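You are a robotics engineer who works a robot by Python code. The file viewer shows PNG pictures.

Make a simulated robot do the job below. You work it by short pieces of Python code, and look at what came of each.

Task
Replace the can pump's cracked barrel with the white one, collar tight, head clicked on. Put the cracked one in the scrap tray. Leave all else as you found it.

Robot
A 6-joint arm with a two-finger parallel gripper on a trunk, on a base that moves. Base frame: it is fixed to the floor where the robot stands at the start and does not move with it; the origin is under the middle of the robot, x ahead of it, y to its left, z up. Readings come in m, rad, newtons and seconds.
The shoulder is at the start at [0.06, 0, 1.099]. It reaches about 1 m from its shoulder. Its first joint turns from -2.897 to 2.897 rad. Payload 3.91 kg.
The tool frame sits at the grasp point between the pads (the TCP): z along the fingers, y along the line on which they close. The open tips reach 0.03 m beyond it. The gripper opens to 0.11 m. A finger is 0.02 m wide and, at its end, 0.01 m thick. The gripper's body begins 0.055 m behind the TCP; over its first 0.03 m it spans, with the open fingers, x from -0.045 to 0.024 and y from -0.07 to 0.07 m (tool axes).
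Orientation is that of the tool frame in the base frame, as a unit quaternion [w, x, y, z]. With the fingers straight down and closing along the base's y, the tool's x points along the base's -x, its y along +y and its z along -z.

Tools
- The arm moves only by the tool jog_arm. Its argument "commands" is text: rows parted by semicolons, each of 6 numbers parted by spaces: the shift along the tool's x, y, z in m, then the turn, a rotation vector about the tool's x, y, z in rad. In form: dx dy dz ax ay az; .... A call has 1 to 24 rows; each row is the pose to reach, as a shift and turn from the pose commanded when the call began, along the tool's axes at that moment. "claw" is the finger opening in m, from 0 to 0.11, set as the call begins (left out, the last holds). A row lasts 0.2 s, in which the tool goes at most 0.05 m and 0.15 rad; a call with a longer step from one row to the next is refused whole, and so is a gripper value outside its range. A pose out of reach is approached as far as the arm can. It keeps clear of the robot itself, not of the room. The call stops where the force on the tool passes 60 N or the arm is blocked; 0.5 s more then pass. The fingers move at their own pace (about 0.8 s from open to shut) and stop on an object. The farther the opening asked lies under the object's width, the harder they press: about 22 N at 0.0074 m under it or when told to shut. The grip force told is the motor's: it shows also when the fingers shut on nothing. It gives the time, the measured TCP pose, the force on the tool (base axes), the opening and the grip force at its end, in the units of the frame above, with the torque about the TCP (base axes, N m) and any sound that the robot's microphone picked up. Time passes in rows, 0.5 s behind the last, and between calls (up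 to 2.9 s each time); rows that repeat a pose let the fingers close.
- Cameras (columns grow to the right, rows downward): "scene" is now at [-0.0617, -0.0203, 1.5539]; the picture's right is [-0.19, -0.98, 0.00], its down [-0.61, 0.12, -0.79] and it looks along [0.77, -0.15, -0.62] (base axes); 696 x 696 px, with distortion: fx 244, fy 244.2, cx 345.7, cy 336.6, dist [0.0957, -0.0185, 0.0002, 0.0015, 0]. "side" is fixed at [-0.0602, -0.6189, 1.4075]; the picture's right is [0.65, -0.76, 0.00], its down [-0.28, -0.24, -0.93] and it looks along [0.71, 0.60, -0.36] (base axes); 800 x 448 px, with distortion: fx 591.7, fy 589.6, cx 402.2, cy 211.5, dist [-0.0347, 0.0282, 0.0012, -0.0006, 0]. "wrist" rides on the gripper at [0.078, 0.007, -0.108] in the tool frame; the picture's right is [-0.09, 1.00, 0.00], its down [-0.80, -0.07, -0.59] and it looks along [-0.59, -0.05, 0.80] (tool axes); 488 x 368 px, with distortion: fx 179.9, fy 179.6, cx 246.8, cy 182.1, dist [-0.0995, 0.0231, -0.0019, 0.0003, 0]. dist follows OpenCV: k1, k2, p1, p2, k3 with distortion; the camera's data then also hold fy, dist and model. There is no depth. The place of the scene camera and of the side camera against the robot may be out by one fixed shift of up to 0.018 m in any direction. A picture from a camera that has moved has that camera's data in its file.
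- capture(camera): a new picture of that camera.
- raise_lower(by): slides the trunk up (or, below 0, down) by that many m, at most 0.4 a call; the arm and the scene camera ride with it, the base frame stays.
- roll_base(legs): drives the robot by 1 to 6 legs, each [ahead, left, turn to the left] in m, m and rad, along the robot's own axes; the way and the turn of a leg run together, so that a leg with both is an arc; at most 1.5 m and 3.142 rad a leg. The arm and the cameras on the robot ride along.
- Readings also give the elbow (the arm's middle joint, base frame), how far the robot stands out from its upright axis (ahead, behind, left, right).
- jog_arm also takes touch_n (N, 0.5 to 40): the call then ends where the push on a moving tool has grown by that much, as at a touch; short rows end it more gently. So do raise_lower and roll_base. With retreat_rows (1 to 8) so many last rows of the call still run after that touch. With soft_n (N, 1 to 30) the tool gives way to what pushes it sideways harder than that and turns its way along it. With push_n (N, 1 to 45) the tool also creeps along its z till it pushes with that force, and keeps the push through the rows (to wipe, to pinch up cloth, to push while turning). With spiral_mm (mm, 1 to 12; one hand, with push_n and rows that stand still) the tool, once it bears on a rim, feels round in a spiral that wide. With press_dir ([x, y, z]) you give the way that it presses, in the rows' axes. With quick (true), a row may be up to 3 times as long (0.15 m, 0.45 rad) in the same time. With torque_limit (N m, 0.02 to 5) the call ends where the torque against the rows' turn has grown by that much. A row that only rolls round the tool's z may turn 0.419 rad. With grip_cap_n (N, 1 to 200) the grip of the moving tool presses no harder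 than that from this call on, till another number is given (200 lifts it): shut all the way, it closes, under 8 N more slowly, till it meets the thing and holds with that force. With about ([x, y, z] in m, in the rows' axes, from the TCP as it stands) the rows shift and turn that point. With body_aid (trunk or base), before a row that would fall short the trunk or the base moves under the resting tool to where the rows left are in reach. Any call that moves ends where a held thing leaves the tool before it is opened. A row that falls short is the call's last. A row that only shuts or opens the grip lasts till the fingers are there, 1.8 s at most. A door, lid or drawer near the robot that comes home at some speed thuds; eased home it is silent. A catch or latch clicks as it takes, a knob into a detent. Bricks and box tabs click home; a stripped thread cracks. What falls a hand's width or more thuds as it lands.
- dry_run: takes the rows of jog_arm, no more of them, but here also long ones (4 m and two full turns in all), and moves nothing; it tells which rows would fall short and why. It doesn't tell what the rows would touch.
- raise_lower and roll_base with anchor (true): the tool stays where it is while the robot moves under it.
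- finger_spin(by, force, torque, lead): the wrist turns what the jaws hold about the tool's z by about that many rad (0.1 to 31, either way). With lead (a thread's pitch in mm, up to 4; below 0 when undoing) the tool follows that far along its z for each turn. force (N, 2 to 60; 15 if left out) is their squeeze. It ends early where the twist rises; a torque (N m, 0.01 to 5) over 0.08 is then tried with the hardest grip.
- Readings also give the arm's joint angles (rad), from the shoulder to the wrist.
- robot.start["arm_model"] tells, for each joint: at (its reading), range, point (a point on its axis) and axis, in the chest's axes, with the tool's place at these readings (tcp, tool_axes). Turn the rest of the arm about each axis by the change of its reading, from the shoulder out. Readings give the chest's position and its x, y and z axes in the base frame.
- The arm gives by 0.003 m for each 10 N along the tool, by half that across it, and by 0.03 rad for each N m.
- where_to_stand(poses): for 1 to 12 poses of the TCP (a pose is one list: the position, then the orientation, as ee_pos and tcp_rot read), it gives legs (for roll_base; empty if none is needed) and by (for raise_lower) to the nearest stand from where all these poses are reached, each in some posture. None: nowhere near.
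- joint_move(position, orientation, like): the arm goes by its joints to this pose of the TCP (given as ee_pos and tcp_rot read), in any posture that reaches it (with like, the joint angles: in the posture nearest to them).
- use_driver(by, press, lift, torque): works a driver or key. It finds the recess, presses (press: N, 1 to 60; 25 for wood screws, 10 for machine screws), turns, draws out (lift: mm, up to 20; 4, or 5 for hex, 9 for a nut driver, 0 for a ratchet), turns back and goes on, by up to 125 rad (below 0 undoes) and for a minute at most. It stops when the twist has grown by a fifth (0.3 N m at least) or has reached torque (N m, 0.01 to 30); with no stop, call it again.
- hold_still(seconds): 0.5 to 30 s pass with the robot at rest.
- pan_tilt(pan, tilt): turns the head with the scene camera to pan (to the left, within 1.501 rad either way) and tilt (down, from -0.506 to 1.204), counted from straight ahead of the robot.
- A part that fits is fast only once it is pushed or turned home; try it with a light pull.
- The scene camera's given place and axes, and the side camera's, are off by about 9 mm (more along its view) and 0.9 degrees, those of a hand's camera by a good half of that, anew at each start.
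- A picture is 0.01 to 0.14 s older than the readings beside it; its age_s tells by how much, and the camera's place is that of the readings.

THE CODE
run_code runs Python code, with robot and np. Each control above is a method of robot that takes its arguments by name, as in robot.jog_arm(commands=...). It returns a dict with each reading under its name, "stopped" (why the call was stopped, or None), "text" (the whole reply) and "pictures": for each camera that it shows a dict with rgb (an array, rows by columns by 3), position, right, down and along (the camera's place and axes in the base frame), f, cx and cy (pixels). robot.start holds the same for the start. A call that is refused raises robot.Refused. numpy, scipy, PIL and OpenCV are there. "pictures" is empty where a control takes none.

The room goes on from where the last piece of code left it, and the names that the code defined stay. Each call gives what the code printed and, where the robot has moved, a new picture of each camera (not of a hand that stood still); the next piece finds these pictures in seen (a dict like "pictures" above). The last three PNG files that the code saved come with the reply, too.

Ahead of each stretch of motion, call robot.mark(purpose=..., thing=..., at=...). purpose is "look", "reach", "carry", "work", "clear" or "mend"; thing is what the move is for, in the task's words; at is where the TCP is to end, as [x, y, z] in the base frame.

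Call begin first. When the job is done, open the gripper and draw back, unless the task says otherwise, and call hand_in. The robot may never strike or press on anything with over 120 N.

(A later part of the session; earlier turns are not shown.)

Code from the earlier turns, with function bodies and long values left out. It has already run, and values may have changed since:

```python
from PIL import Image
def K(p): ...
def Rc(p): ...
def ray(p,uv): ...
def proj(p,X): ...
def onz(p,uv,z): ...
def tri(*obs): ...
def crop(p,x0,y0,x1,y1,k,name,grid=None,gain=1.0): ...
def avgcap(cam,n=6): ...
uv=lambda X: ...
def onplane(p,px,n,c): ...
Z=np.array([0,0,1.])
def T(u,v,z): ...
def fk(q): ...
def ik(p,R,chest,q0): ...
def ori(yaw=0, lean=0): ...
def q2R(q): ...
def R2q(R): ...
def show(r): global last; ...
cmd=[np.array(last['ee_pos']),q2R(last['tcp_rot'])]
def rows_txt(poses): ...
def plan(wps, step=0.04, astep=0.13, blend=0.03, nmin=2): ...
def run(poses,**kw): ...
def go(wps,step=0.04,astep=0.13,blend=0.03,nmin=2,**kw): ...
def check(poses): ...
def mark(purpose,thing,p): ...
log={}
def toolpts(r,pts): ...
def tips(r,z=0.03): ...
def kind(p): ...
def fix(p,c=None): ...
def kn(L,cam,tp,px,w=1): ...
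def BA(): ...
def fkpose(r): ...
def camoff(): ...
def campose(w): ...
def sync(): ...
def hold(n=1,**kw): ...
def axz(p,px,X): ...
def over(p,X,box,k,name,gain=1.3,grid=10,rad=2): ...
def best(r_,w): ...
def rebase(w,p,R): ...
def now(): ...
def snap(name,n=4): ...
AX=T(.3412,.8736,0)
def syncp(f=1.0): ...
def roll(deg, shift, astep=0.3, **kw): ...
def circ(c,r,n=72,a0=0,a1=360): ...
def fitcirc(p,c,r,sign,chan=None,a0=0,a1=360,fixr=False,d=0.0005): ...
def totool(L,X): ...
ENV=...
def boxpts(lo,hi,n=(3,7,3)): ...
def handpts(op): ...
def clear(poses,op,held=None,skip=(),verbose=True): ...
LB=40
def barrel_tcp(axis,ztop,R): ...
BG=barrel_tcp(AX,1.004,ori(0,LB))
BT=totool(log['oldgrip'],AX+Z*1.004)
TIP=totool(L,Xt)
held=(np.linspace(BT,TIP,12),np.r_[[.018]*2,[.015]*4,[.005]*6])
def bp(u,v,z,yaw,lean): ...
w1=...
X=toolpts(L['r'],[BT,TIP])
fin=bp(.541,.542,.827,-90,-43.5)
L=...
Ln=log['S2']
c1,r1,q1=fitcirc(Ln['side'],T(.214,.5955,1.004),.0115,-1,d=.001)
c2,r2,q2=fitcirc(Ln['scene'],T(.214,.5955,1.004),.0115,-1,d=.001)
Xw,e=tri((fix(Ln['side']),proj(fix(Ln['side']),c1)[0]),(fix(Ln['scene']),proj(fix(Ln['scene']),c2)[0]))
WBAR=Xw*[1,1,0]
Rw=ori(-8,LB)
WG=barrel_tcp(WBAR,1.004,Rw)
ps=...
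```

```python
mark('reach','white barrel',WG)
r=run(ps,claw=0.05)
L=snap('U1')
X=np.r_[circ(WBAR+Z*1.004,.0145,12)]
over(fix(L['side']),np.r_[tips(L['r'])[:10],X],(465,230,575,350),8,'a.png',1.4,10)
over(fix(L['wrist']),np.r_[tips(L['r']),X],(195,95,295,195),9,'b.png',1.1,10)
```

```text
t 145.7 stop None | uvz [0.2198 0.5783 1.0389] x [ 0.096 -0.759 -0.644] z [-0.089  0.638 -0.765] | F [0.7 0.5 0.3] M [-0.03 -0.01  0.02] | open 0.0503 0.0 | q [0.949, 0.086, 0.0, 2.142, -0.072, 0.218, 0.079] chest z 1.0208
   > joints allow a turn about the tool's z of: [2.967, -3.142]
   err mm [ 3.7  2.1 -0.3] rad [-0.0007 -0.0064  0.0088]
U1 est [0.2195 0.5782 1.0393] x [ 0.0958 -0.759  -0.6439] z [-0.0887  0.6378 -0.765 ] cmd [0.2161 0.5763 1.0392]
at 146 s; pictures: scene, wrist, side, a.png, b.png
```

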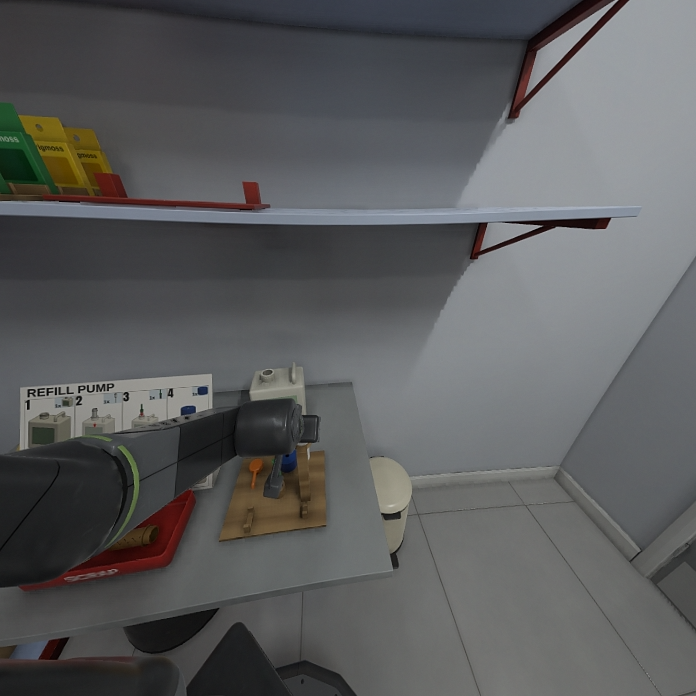

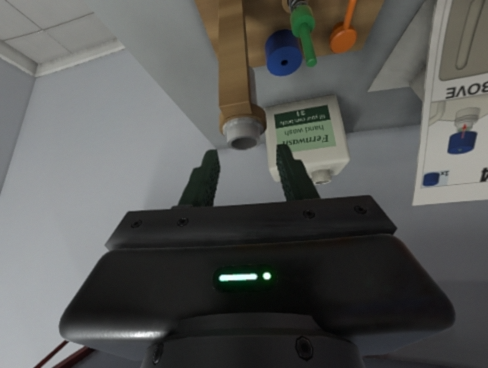

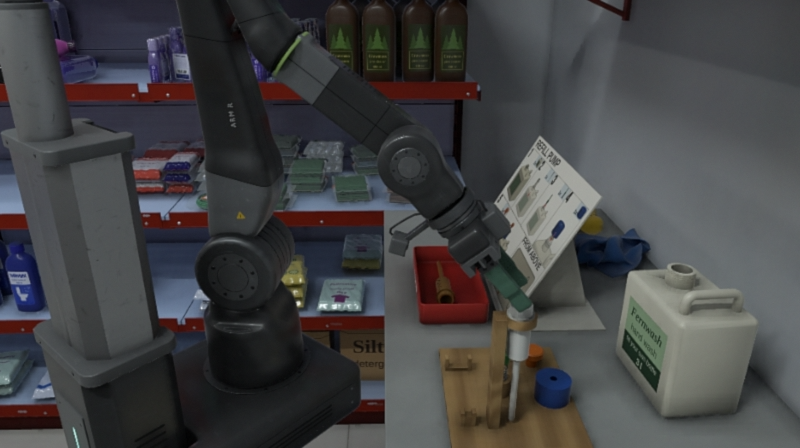

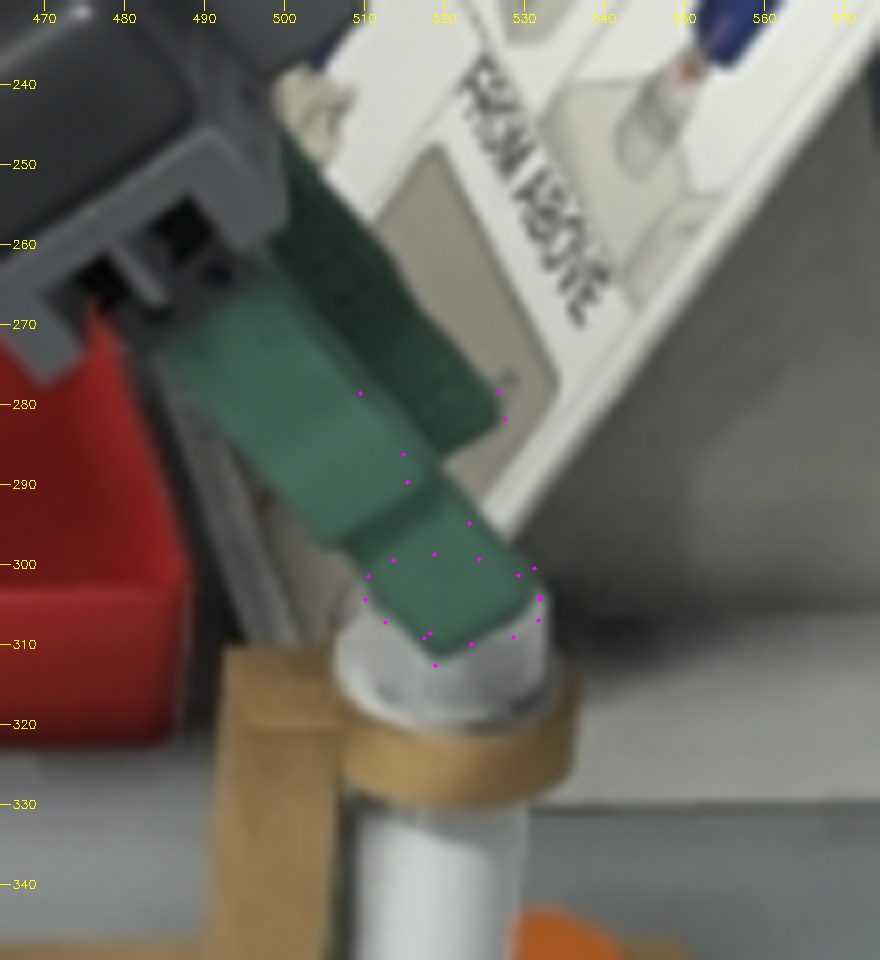

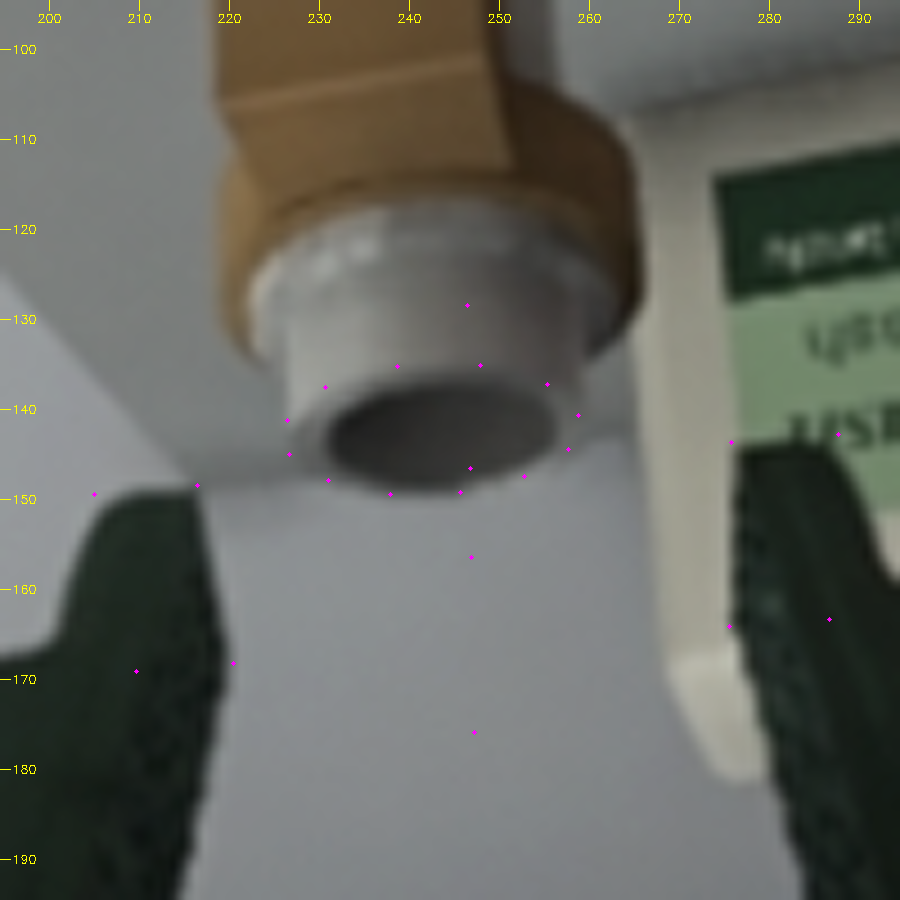

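```python
WBAR=WBAR+T(.0009,.0005,0);WG=barrel_tcp(WBAR,1.004,Rw)
syncp(0.8)
r=go([(WG+Z*.0004,Rw)],step=.006,touch_n=4)
L=snap('U2')
X=np.r_[circ(WBAR+Z*1.004,.0145,12)]
over(fix(L['wrist']),np.r_[tips(L['r']),X],(195,95,295,195),9,'c.png',1.2,10)
if not r['stopped'] and np.linalg.norm(L['p']-WG)<.002:
    r=hold(1,claw=0.0)
    L=snap('newgrip')
over(fix(L['side']),np.r_[tips(L['r'])[:10],X],(465,260,575,430),6,'a.png',1.4,10)
over(fix(L['wrist']),np.r_[tips(L['r']),X],(195,95,295,195),9,'b.png',1.2,10)
```

```text
t 147.1 stop None | uvz [0.2172 0.5818 1.0237] x [ 0.096 -0.759 -0.644] z [-0.089  0.638 -0.765] | F [1.1 0.  0.7] M [ 0.    0.03 -0.01] | open 0.0503 0.1 | q [0.958, 0.134, 0.0, 2.154, -0.063, 0.155, 0.066] chest z 1.0208
   > joints allow a turn about the tool's z of: [2.967, -3.142]
   err mm [0.2 1.  0.1] rad [-0.0007 -0.0064  0.0088]
U2 est [0.217  0.5821 1.0244] x [ 0.0958 -0.759  -0.6439] z [-0.0887  0.6378 -0.765 ] cmd [0.217  0.5808 1.0236]
t 148.3 stop None | uvz [0.2174 0.5817 1.0239] x [ 0.099 -0.761 -0.641] z [-0.087  0.635 -0.767] | F [-0.4 -0.4  0.5] M [-0.01  0.    0.01] | open 0.0287 21.7 | q [0.958, 0.134, 0.0, 2.152, -0.054, 0.159, 0.058] chest z 1.0208
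   > mean force: [-0.13, 0.22, 0.18]
   > joints allow a turn about the tool's z of: [2.967, -3.142]
   err mm [0.4 0.9 0.3] rad [ 0.0026 -0.0028  0.008 ]
newgrip est [0.2172 0.582  1.0244] x [ 0.0987 -0.7611 -0.6411] z [-0.0865  0.6352 -0.7675] cmd [0.217  0.5808 1.0236]
at 148 s; pictures: scene, wrist, side, c.png, a.png, b.png
```

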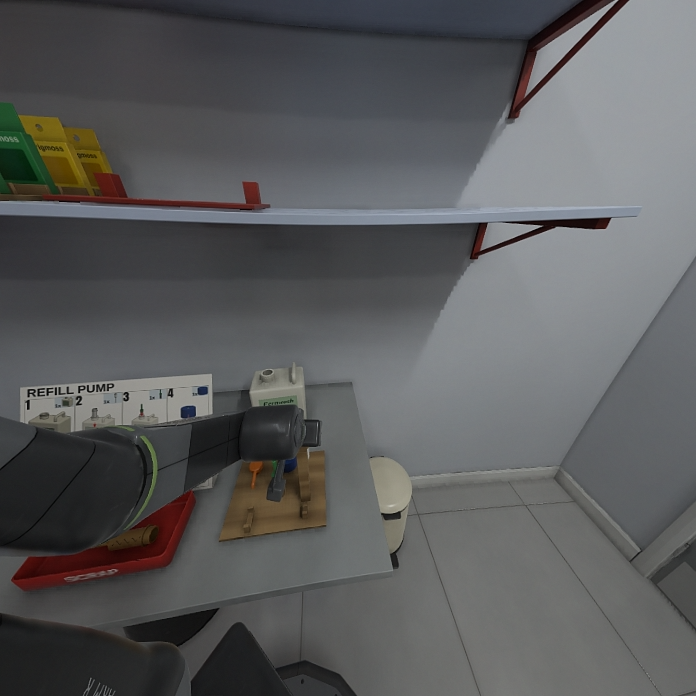

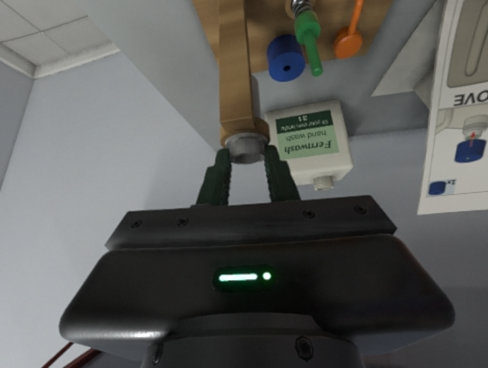

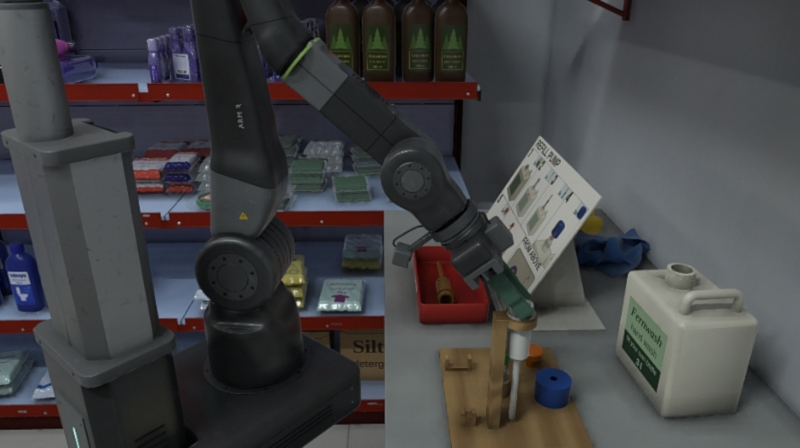

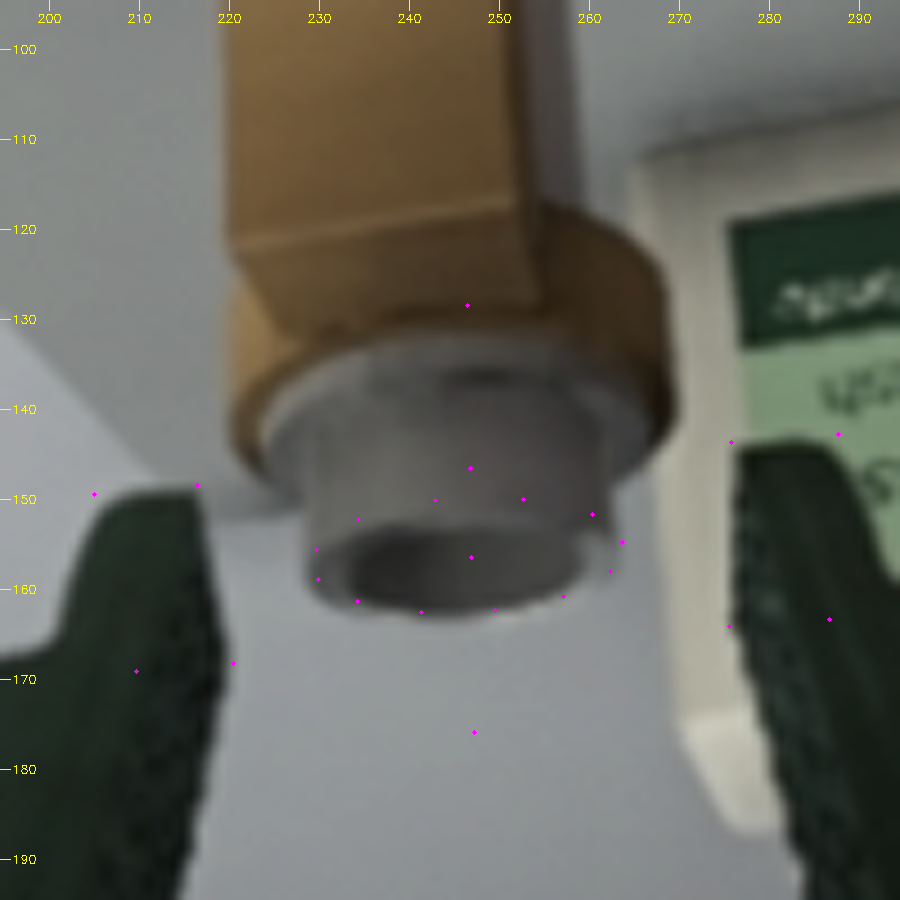

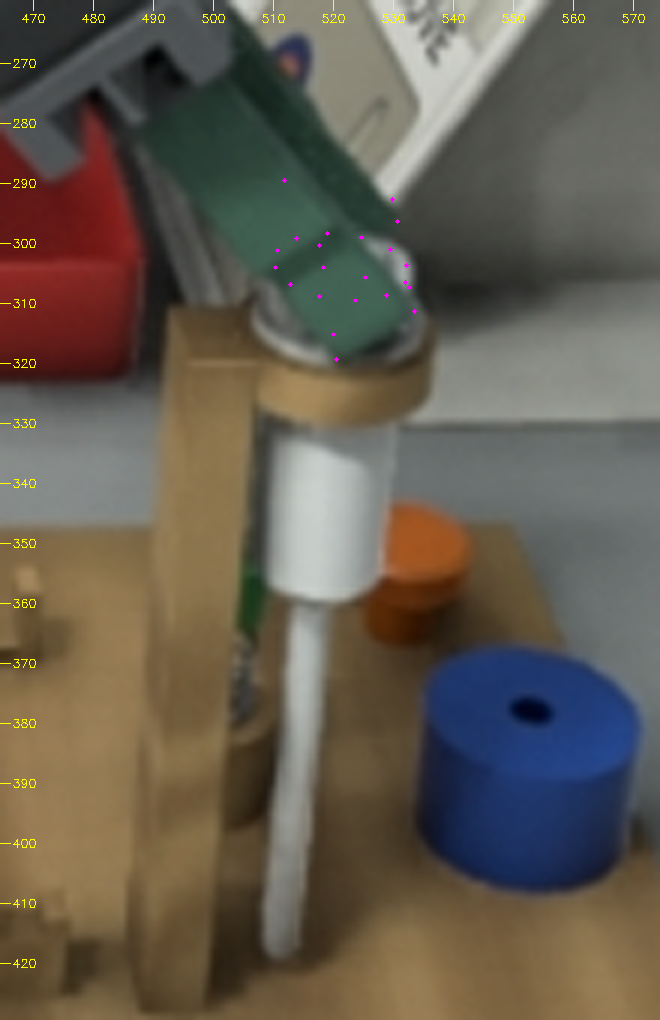

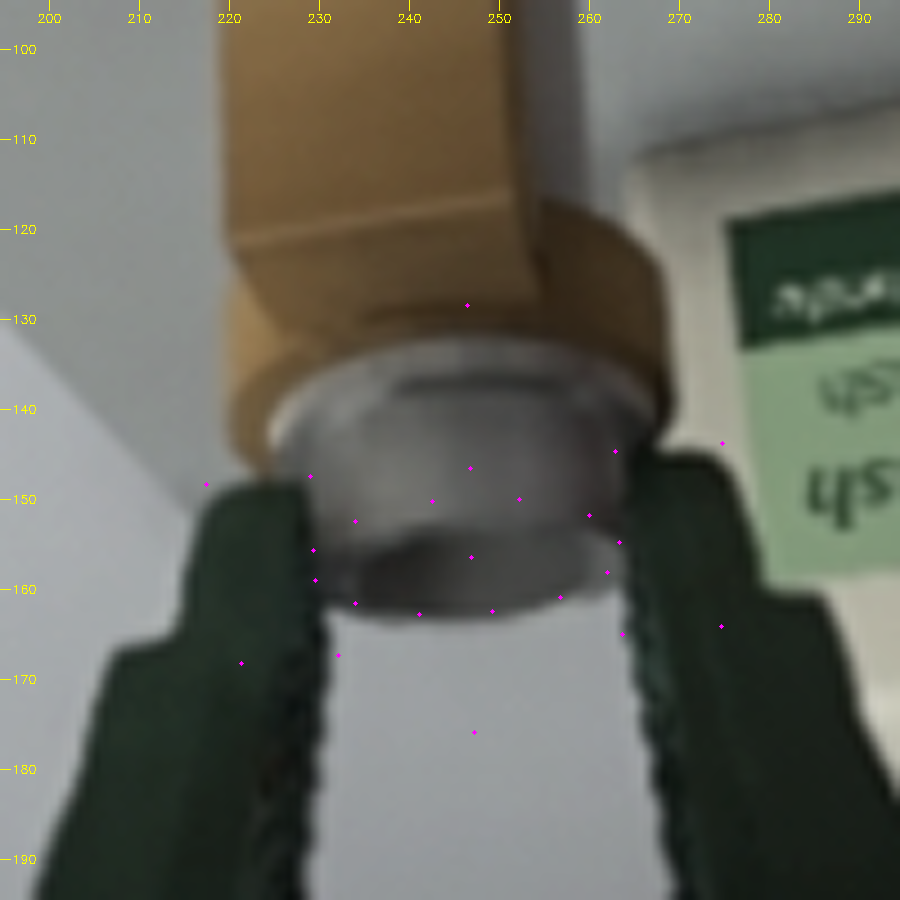

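```python
clear([(cmd[0]+Z*d,cmd[1]) for d in (.04,.08,.12,.16,.195)],.029)
mark('carry','white barrel',BG)
r=go([(cmd[0]+Z*.08,cmd[1])],step=.008,touch_n=4)
L=snap('V1')
X=toolpts(L['r'],[BT,TIP])
over(fix(L['side']),X,(465,220,575,430),5,'a.png',1.4,10)
over(fix(L['wrist']),X,(195,0,295,175),6,'b.png',1.2,10)
ps=plan([(cmd[0]+Z*.122,cmd[1])],step=.02)
```

```text
[0.217 0.581 1.064] [ 0.96  0.04  2.09 -0.04  0.31  0.06]  hand-stand 45 | wrist-stand 122 | fore-stand 209 | elbow-shelf 364
[0.217 0.581 1.104] [ 0.96 -0.03  2.01 -0.03  0.46  0.04]  hand-stand 85 | wrist-stand 161 | fore-shelf 209 | elbow-shelf 395
[0.217 0.581 1.144] [ 0.96 -0.09  1.93 -0.02  0.6   0.03]  hand-stand 125 | wrist-shelf 163 | fore-shelf 181 | elbow-shelf 417
[0.217 0.581 1.184] [ 0.96 -0.12  1.84 -0.02  0.73  0.03]  hand-stand 165 | wrist-shelf 140 | fore-shelf 157 | elbow-shelf 433
[0.217 0.581 1.219] [ 0.96 -0.14  1.75 -0.02  0.83  0.03]  hand-shelf 138 | wrist-shelf 125 | fore-shelf 141 | elbow-shelf 442
every row is in reach
t 152.0 stop None | uvz [0.2183 0.5826 1.1029] x [ 0.099 -0.759 -0.644] z [-0.085  0.638 -0.765] | F [0.4 0.3 0.1] M [ 0.02  0.03 -0.02] | open 0.0287 21.6 | q [0.955, -0.026, 0.0, 2.005, -0.024, 0.466, 0.03] chest z 1.0208
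   > joints allow a turn about the tool's z of: [2.967, -2.967]
   err mm [ 1.3  1.8 -0.7] rad [-0.0009 -0.0016  0.0087]
V1 est [0.218  0.5827 1.1035] x [ 0.099  -0.7589 -0.6436] z [-0.0851  0.638  -0.7653] cmd [0.217  0.5808 1.1036]
at 152 s; pictures: scene, wrist, side, a.png, b.png
```

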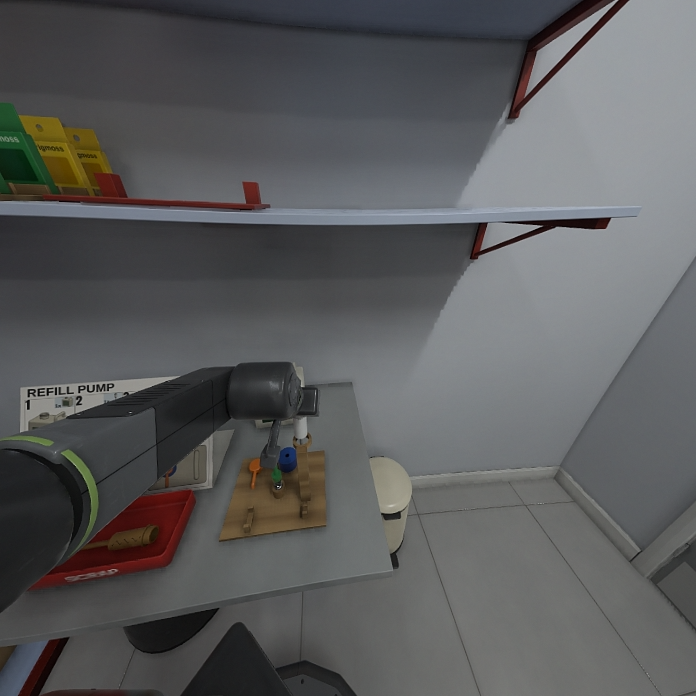

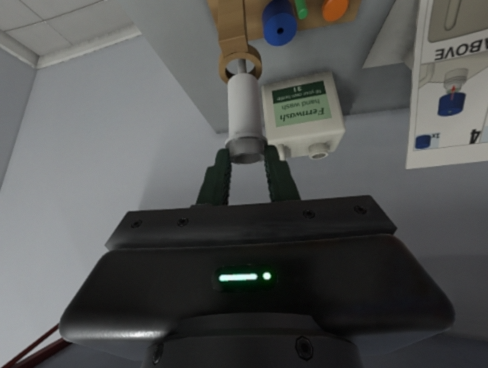

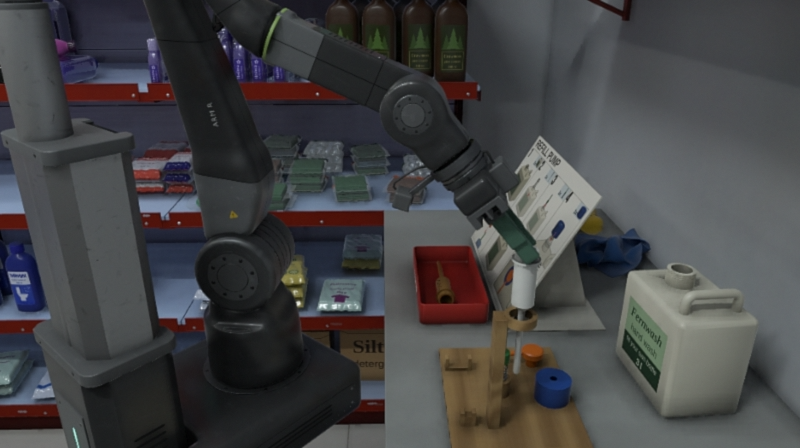

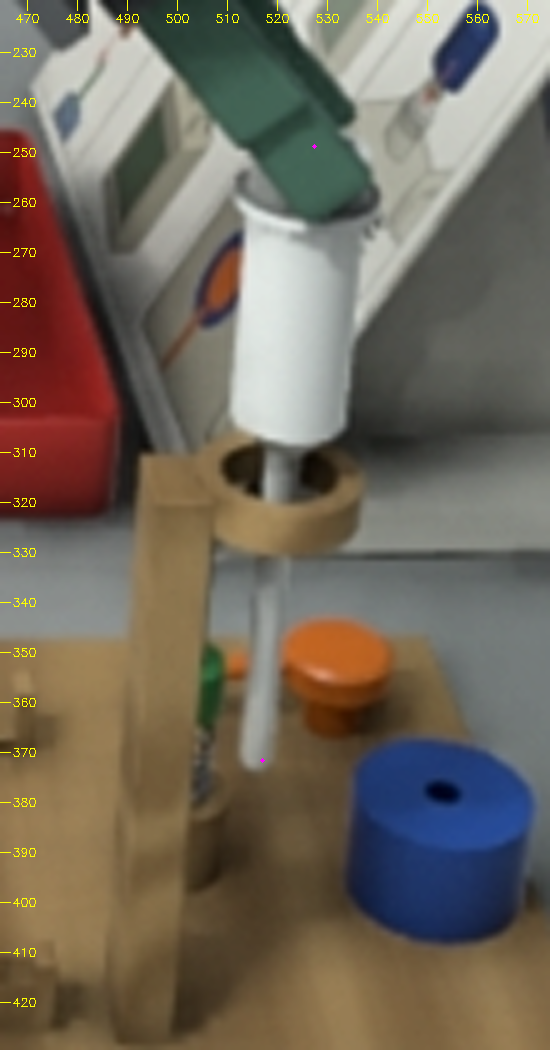

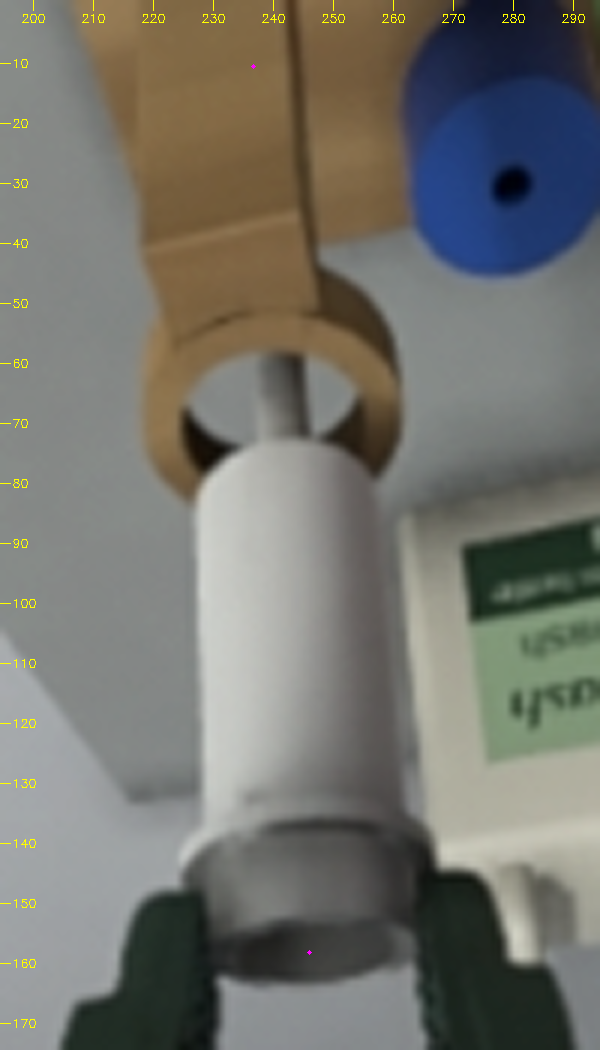

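```python
top=cmd[0].copy();top[2]=1.226
ov=BG.copy();ov[2]=1.2106;ov=ov+T(-.0003,-.001,0)
ps=plan([(top,cmd[1]),(T(.335,.76,1.214),ori(0,LB)),(ov,ori(0,LB))],step=.028,blend=.014);print(len(ps));clear(ps,.029,held)
r=run(ps)
L=snap('V2')
X=np.r_[toolpts(L['r'],[BT,TIP]),circ(AX+Z*.989,.0155,12)];print(uv(X[0]),uv(X[1]))
over(fix(L['side']),X,(630,130,750,300),6,'a.png',1.5,10)
over(fix(L['wrist']),X,(195,0,295,175),6,'b.png',1.3,10)
```

```text
18
[0.217 0.581 1.113] [ 0.96 -0.05  1.99 -0.03  0.49  0.04]  hand-stand 95 | wrist-stand 170 | fore-shelf 201 | elbow-shelf 401 | held-stand -5
[0.217 0.581 1.135] [ 0.96 -0.07  1.95 -0.02  0.57  0.04]  hand-stand 117 | wrist-shelf 168 | fore-shelf 186 | elbow-shelf 413 | held-stand -5
[0.217 0.581 1.162] [ 0.96 -0.1   1.89 -0.02  0.66  0.03]  hand-stand 144 | wrist-shelf 152 | fore-shelf 169 | elbow-shelf 425 | held-stand -5
[0.217 0.581 1.189] [ 0.96 -0.13  1.83 -0.02  0.74  0.03]  hand-shelf 164 | wrist-shelf 137 | fore-shelf 154 | elbow-shelf 435 | held-stand -5
[0.217 0.581 1.216] [ 0.95 -0.14  1.76 -0.02  0.82  0.03]  hand-shelf 140 | wrist-shelf 126 | fore-shelf 141 | elbow-shelf 441 | held-stand 14
[0.227 0.595 1.225] [ 0.92 -0.12  1.72 -0.04  0.84  0.06]  hand-shelf 126 | wrist-shelf 111 | fore-shelf 125 | elbow-shelf 432 | held-stand 23
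[0.241 0.618 1.224] [ 0.87 -0.07  1.7  -0.07  0.82  0.11]  hand-shelf 120 | wrist-shelf 93 | fore-shelf 105 | elbow-shelf 412 | held-stand 24
[0.256 0.64  1.222] [ 0.82 -0.02  1.67 -0.1   0.8   0.15]  hand-shelf 119 | wrist-shelf 75 | fore-shelf 87 | elbow-shelf 392 | held-stand 41
[0.271 0.663 1.221] [ 0.79  0.03  1.63 -0.12  0.79  0.18]  hand-shelf 120 | wrist-shelf 59 | fore-shelf 69 | elbow-shelf 371 | held-stand 65
[0.286 0.685 1.219] [ 0.75  0.08  1.59 -0.13  0.78  0.2 ]  hand-shelf 121 | wrist-shelf 45 | fore-shelf 54 | elbow-shelf 349 | held-stand 90
[0.301 0.708 1.218] [ 0.72  0.13  1.55 -0.14  0.78  0.22]  hand-shelf 123 | wrist-shelf 34 | fore-shelf 41 | elbow-shelf 327 | held-can 98
[0.315 0.73  1.216] [ 0.7   0.18  1.5  -0.15  0.77  0.23]  hand-shelf 124 | wrist-shelf 27 | fore-shelf 34 | elbow-shelf 305 | held-can 78
[0.33  0.753 1.215] [ 0.68  0.23  1.45 -0.15  0.78  0.24]  hand-shelf 126 | wrist-shelf 27 | fore-shelf 32 | elbow-shelf 283 | held-can 60
[0.336 0.778 1.213] [ 0.67  0.29  1.38 -0.15  0.78  0.23]  hand-shelf 127 | wrist-shelf 28 | fore-shelf 32 | elbow-shelf 258 | held-can 46
[0.338 0.805 1.212] [ 0.68  0.35  1.31 -0.14  0.8   0.22]  hand-shelf 128 | wrist-shelf 28 | fore-shelf 32 | elbow-shelf 232 | held-can 41
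[0.339 0.832 1.211] [ 0.68  0.41  1.23 -0.14  0.81  0.21]  hand-shelf 129 | wrist-shelf 29 | fore-shelf 33 | elbow-shelf 207 | held-can 41
[0.34  0.85  1.211] [ 0.69  0.46  1.17 -0.13  0.83  0.2 ]  hand-shelf 129 | wrist-shelf 30 | fore-shelf 34 | elbow-shelf 189 | held-can 40
[0.341 0.858 1.211] [ 0.69  0.47  1.14 -0.13  0.83  0.2 ]  hand-shelf 130 | wrist-shelf 30 | fore-shelf 35 | elbow-shelf 183 | held-can 40
every row is in reach
t 156.6 stop None | uvz [0.3456 0.8584 1.2104] x [-0.008 -0.765 -0.644] z [ 0.001  0.644 -0.765] | F [ 0.3  0.3 -0.8] M [-0.02 -0.01  0.03] | open 0.0287 21.9 | q [0.681, 0.473, 0.0, 1.141, -0.134, 0.836, 0.201] chest z 1.0191
   > joints allow a turn about the tool's z of: [2.793, -3.142]
   err mm [ 4.7  0.7 -0.2] rad [-0.0018 -0.0042  0.0071]
V2 est [0.3448 0.8585 1.2103] x [-0.0081 -0.7648 -0.6442] z [ 0.0014  0.6442 -0.7649] cmd [0.3409 0.8578 1.2106]
[0.3443 0.8731 1.1908] [0.3433 0.8742 1.0029]
at 157 s; pictures: scene, wrist, side, a.png, b.png
```

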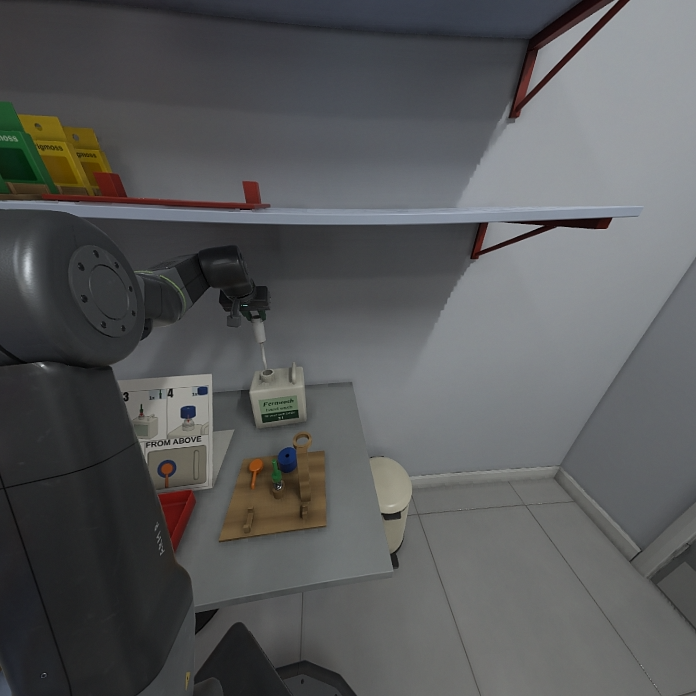

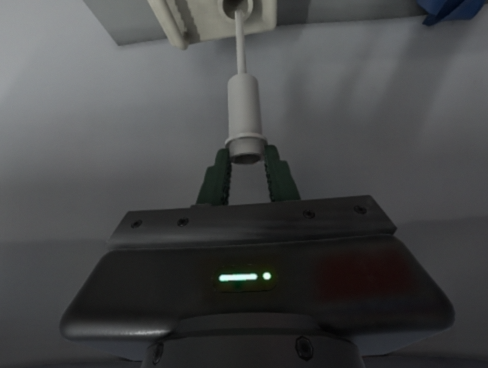

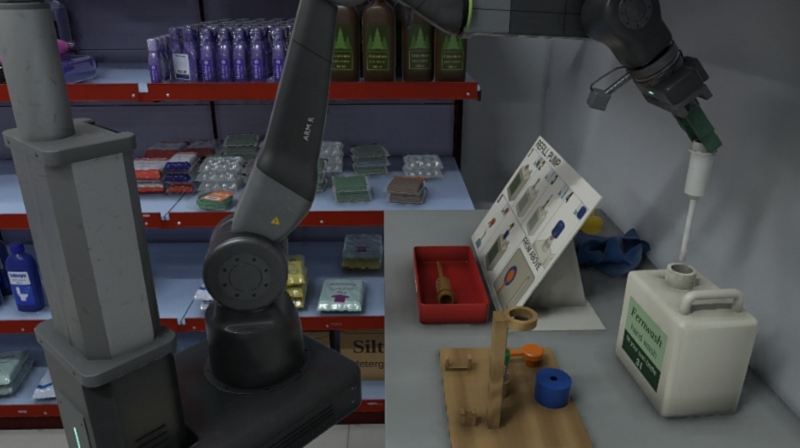

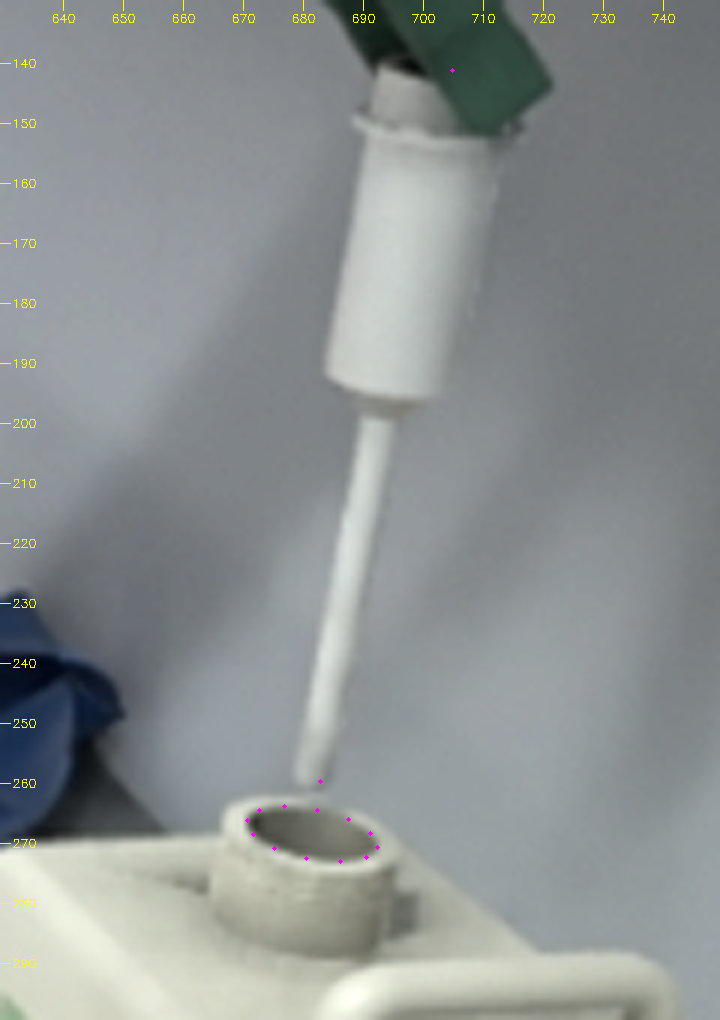

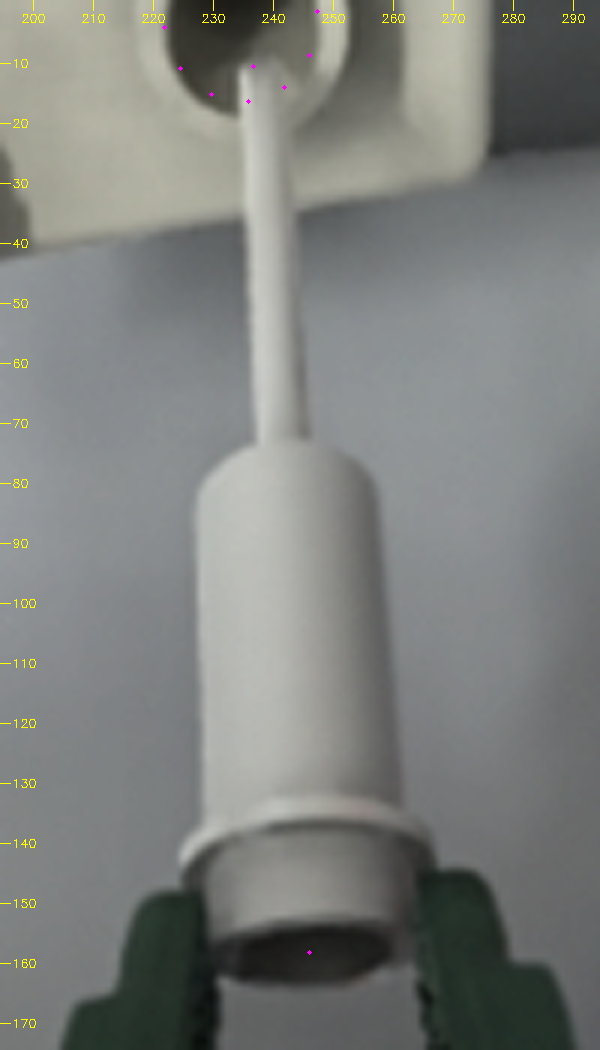

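```python
p1=cmd[0]+T(-.0028,.0006,0);p1[2]=1.1036
r=go([(p1+Z*.08,cmd[1]),(p1,cmd[1])],step=.016,blend=.01)
L=snap('V3')
X=np.r_[circ(AX+Z*.989,.0155,12)]
def side_by(a,b,box,k,name,gain=1.4):
    crop(a,*box,k,name,10,gain);i1=np.array(Image.open(name));crop(b,*box,k,name,10,gain);i2=np.array(Image.open(name));Image.fromarray(np.hstack([i1,i2])).save(name)
side_by(L['side'],log['S1']['side'],(655,200,715,295),9,'a.png')
side_by(L['wrist'],log['S1']['wrist'],(210,35,275,135),9,'b.png')
```

```text
t 158.7 stop None | uvz [0.3402 0.8578 1.1024] x [-0.008 -0.765 -0.644] z [ 0.001  0.644 -0.765] | F [ 0.4  0.2 -0.1] M [0.01 0.01 0.  ] | open 0.0287 21.9 | q [0.691, 0.545, 0.0, 1.354, -0.178, 0.553, 0.255] chest z 1.0191
   > joints allow a turn about the tool's z of: [2.793, -3.142]
   err mm [ 2.1 -0.6 -1.2] rad [-0.0018 -0.0042  0.0071]
V3 est [0.3395 0.8577 1.1026] x [-0.0081 -0.7648 -0.6442] z [ 0.0014  0.6442 -0.7649] cmd [0.3381 0.8584 1.1036]
at 159 s; pictures: scene, wrist, side, a.png, b.png
```

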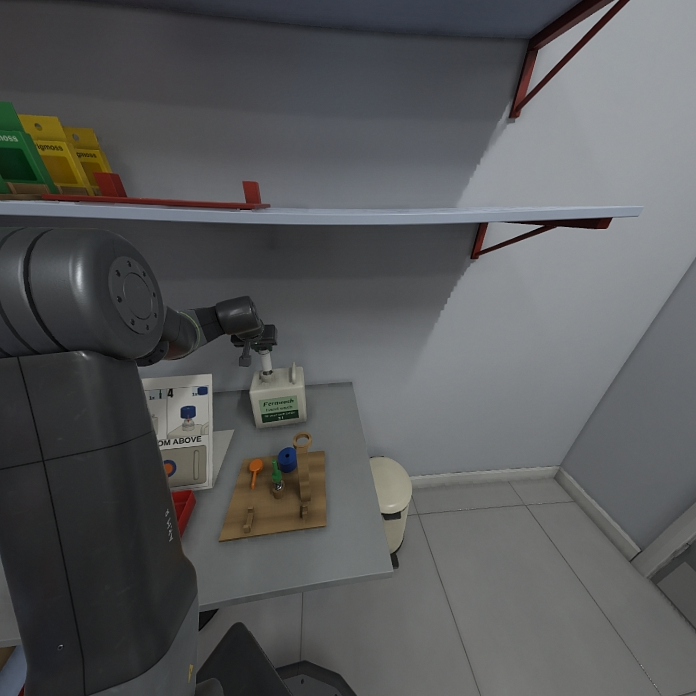

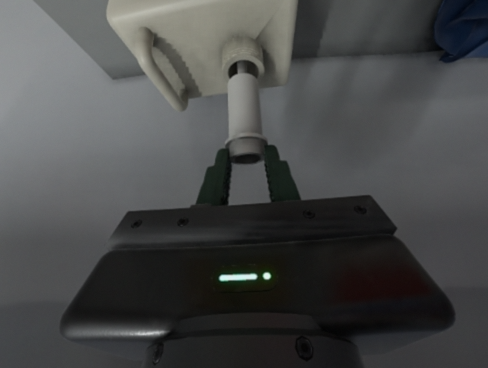

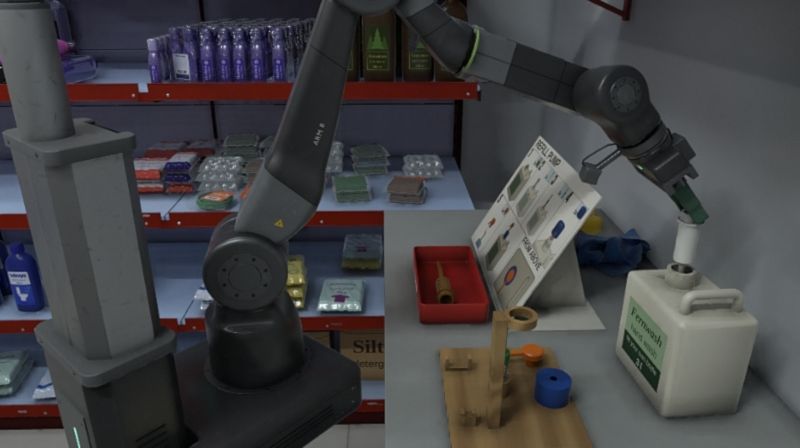

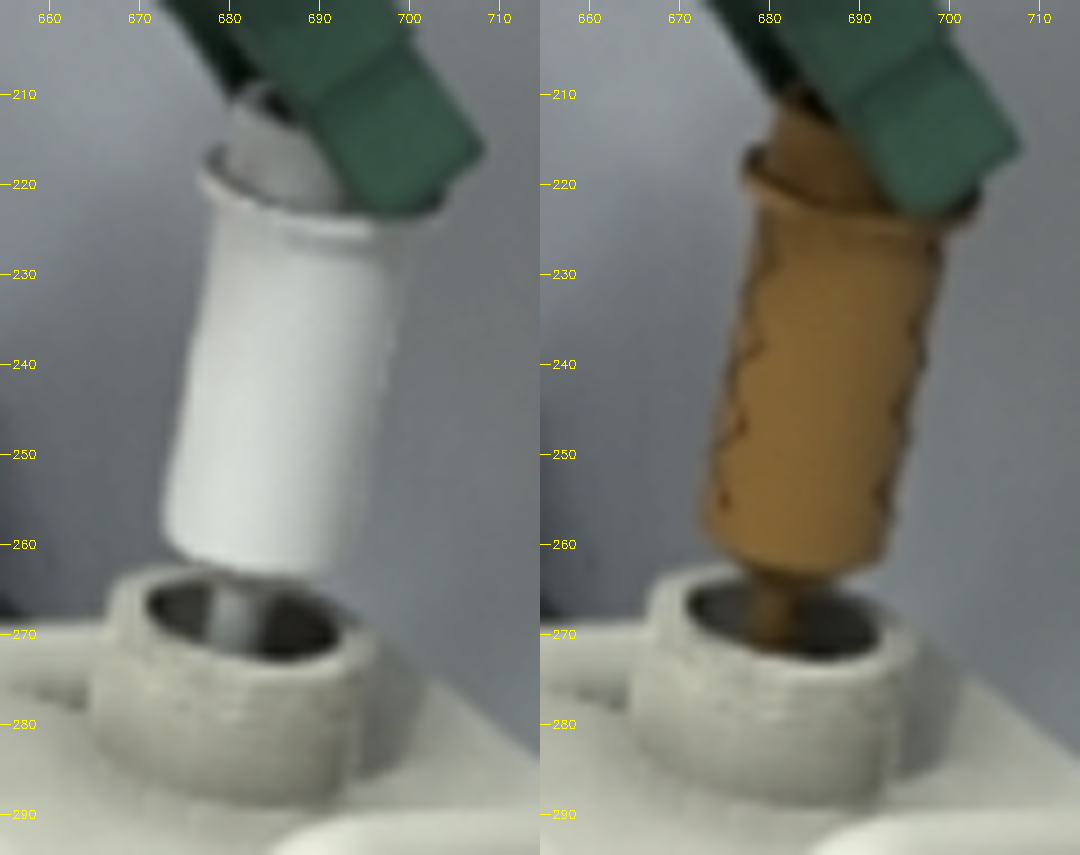

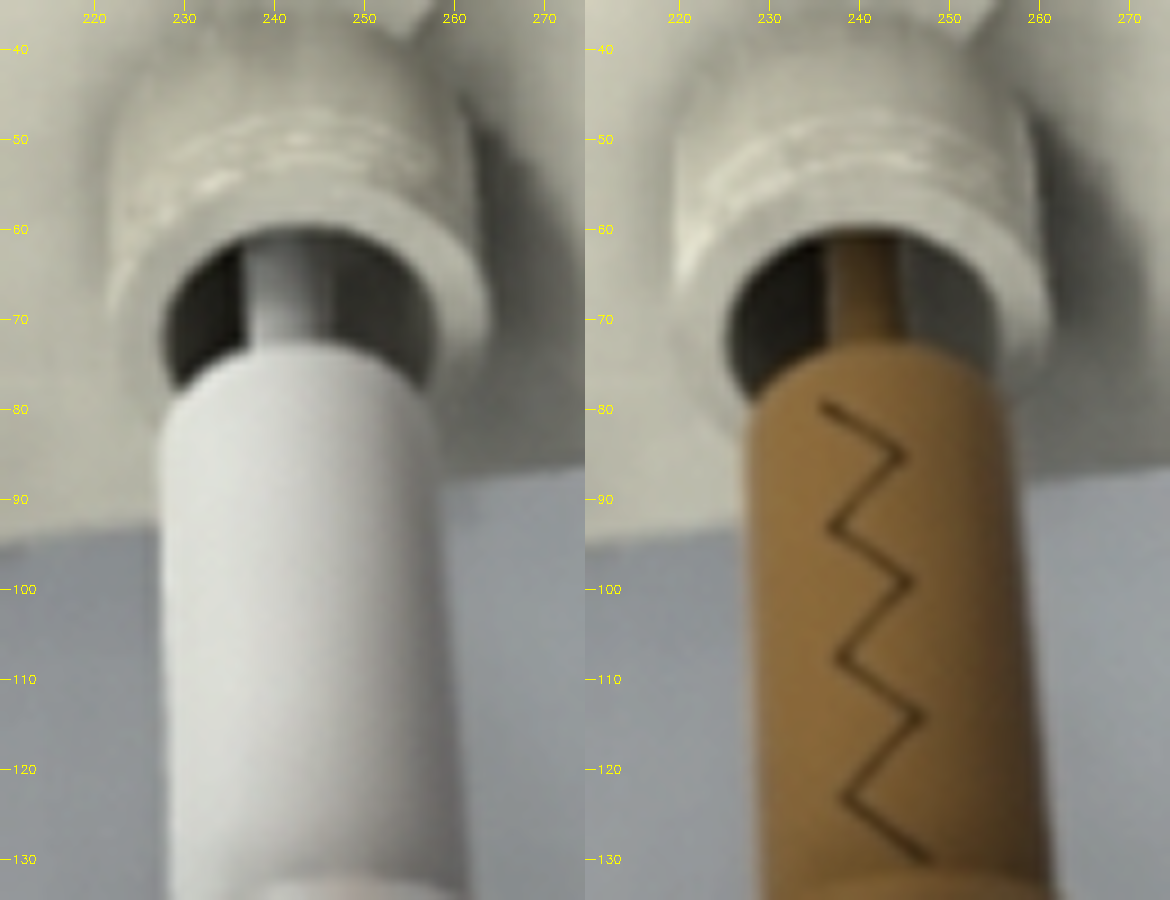

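```python
p1=cmd[0]+T(.0016,.0010,-.004);tg=p1.copy();tg[2]=1.019
r=go([(p1,cmd[1]),(tg,cmd[1])],step=.005,blend=.002,touch_n=4)
L=snap('V4')
side_by(L['side'],log['oldgrip']['side'],(655,220,715,295),9,'a.png')
side_by(L['wrist'],log['oldgrip']['wrist'],(212,90,277,180),9,'b.png')
```

```text
t 163.1 stop stopped in row 19: the force on the tool changed by as much as was asked; the commanded pose now lies on the row's line, as far along as the tool got | uvz [0.3431 0.8594 1.0237] x [-0.008 -0.765 -0.644] z [ 0.001  0.644 -0.765] | F [-0.7  0.7  0.4] M [-0.02  0.02  0.01] | open 0.0287 22.0 | q [0.689, 0.644, 0.0, 1.466, -0.281, 0.347, 0.367] chest z 1.0191
   > joints allow a turn about the tool's z of: [2.618, -3.316]
   > stopped in row 19: the force on the tool changed by as much as was asked; the commanded pose now lies on the row's line, as far along as the tool got
V4 est [0.3425 0.8595 1.0232] x [-0.0081 -0.7648 -0.6442] z [ 0.0014  0.6442 -0.7649] cmd [0.3425 0.8595 1.0232]
at 163 s; pictures: scene, wrist, side, a.png, b.png
```

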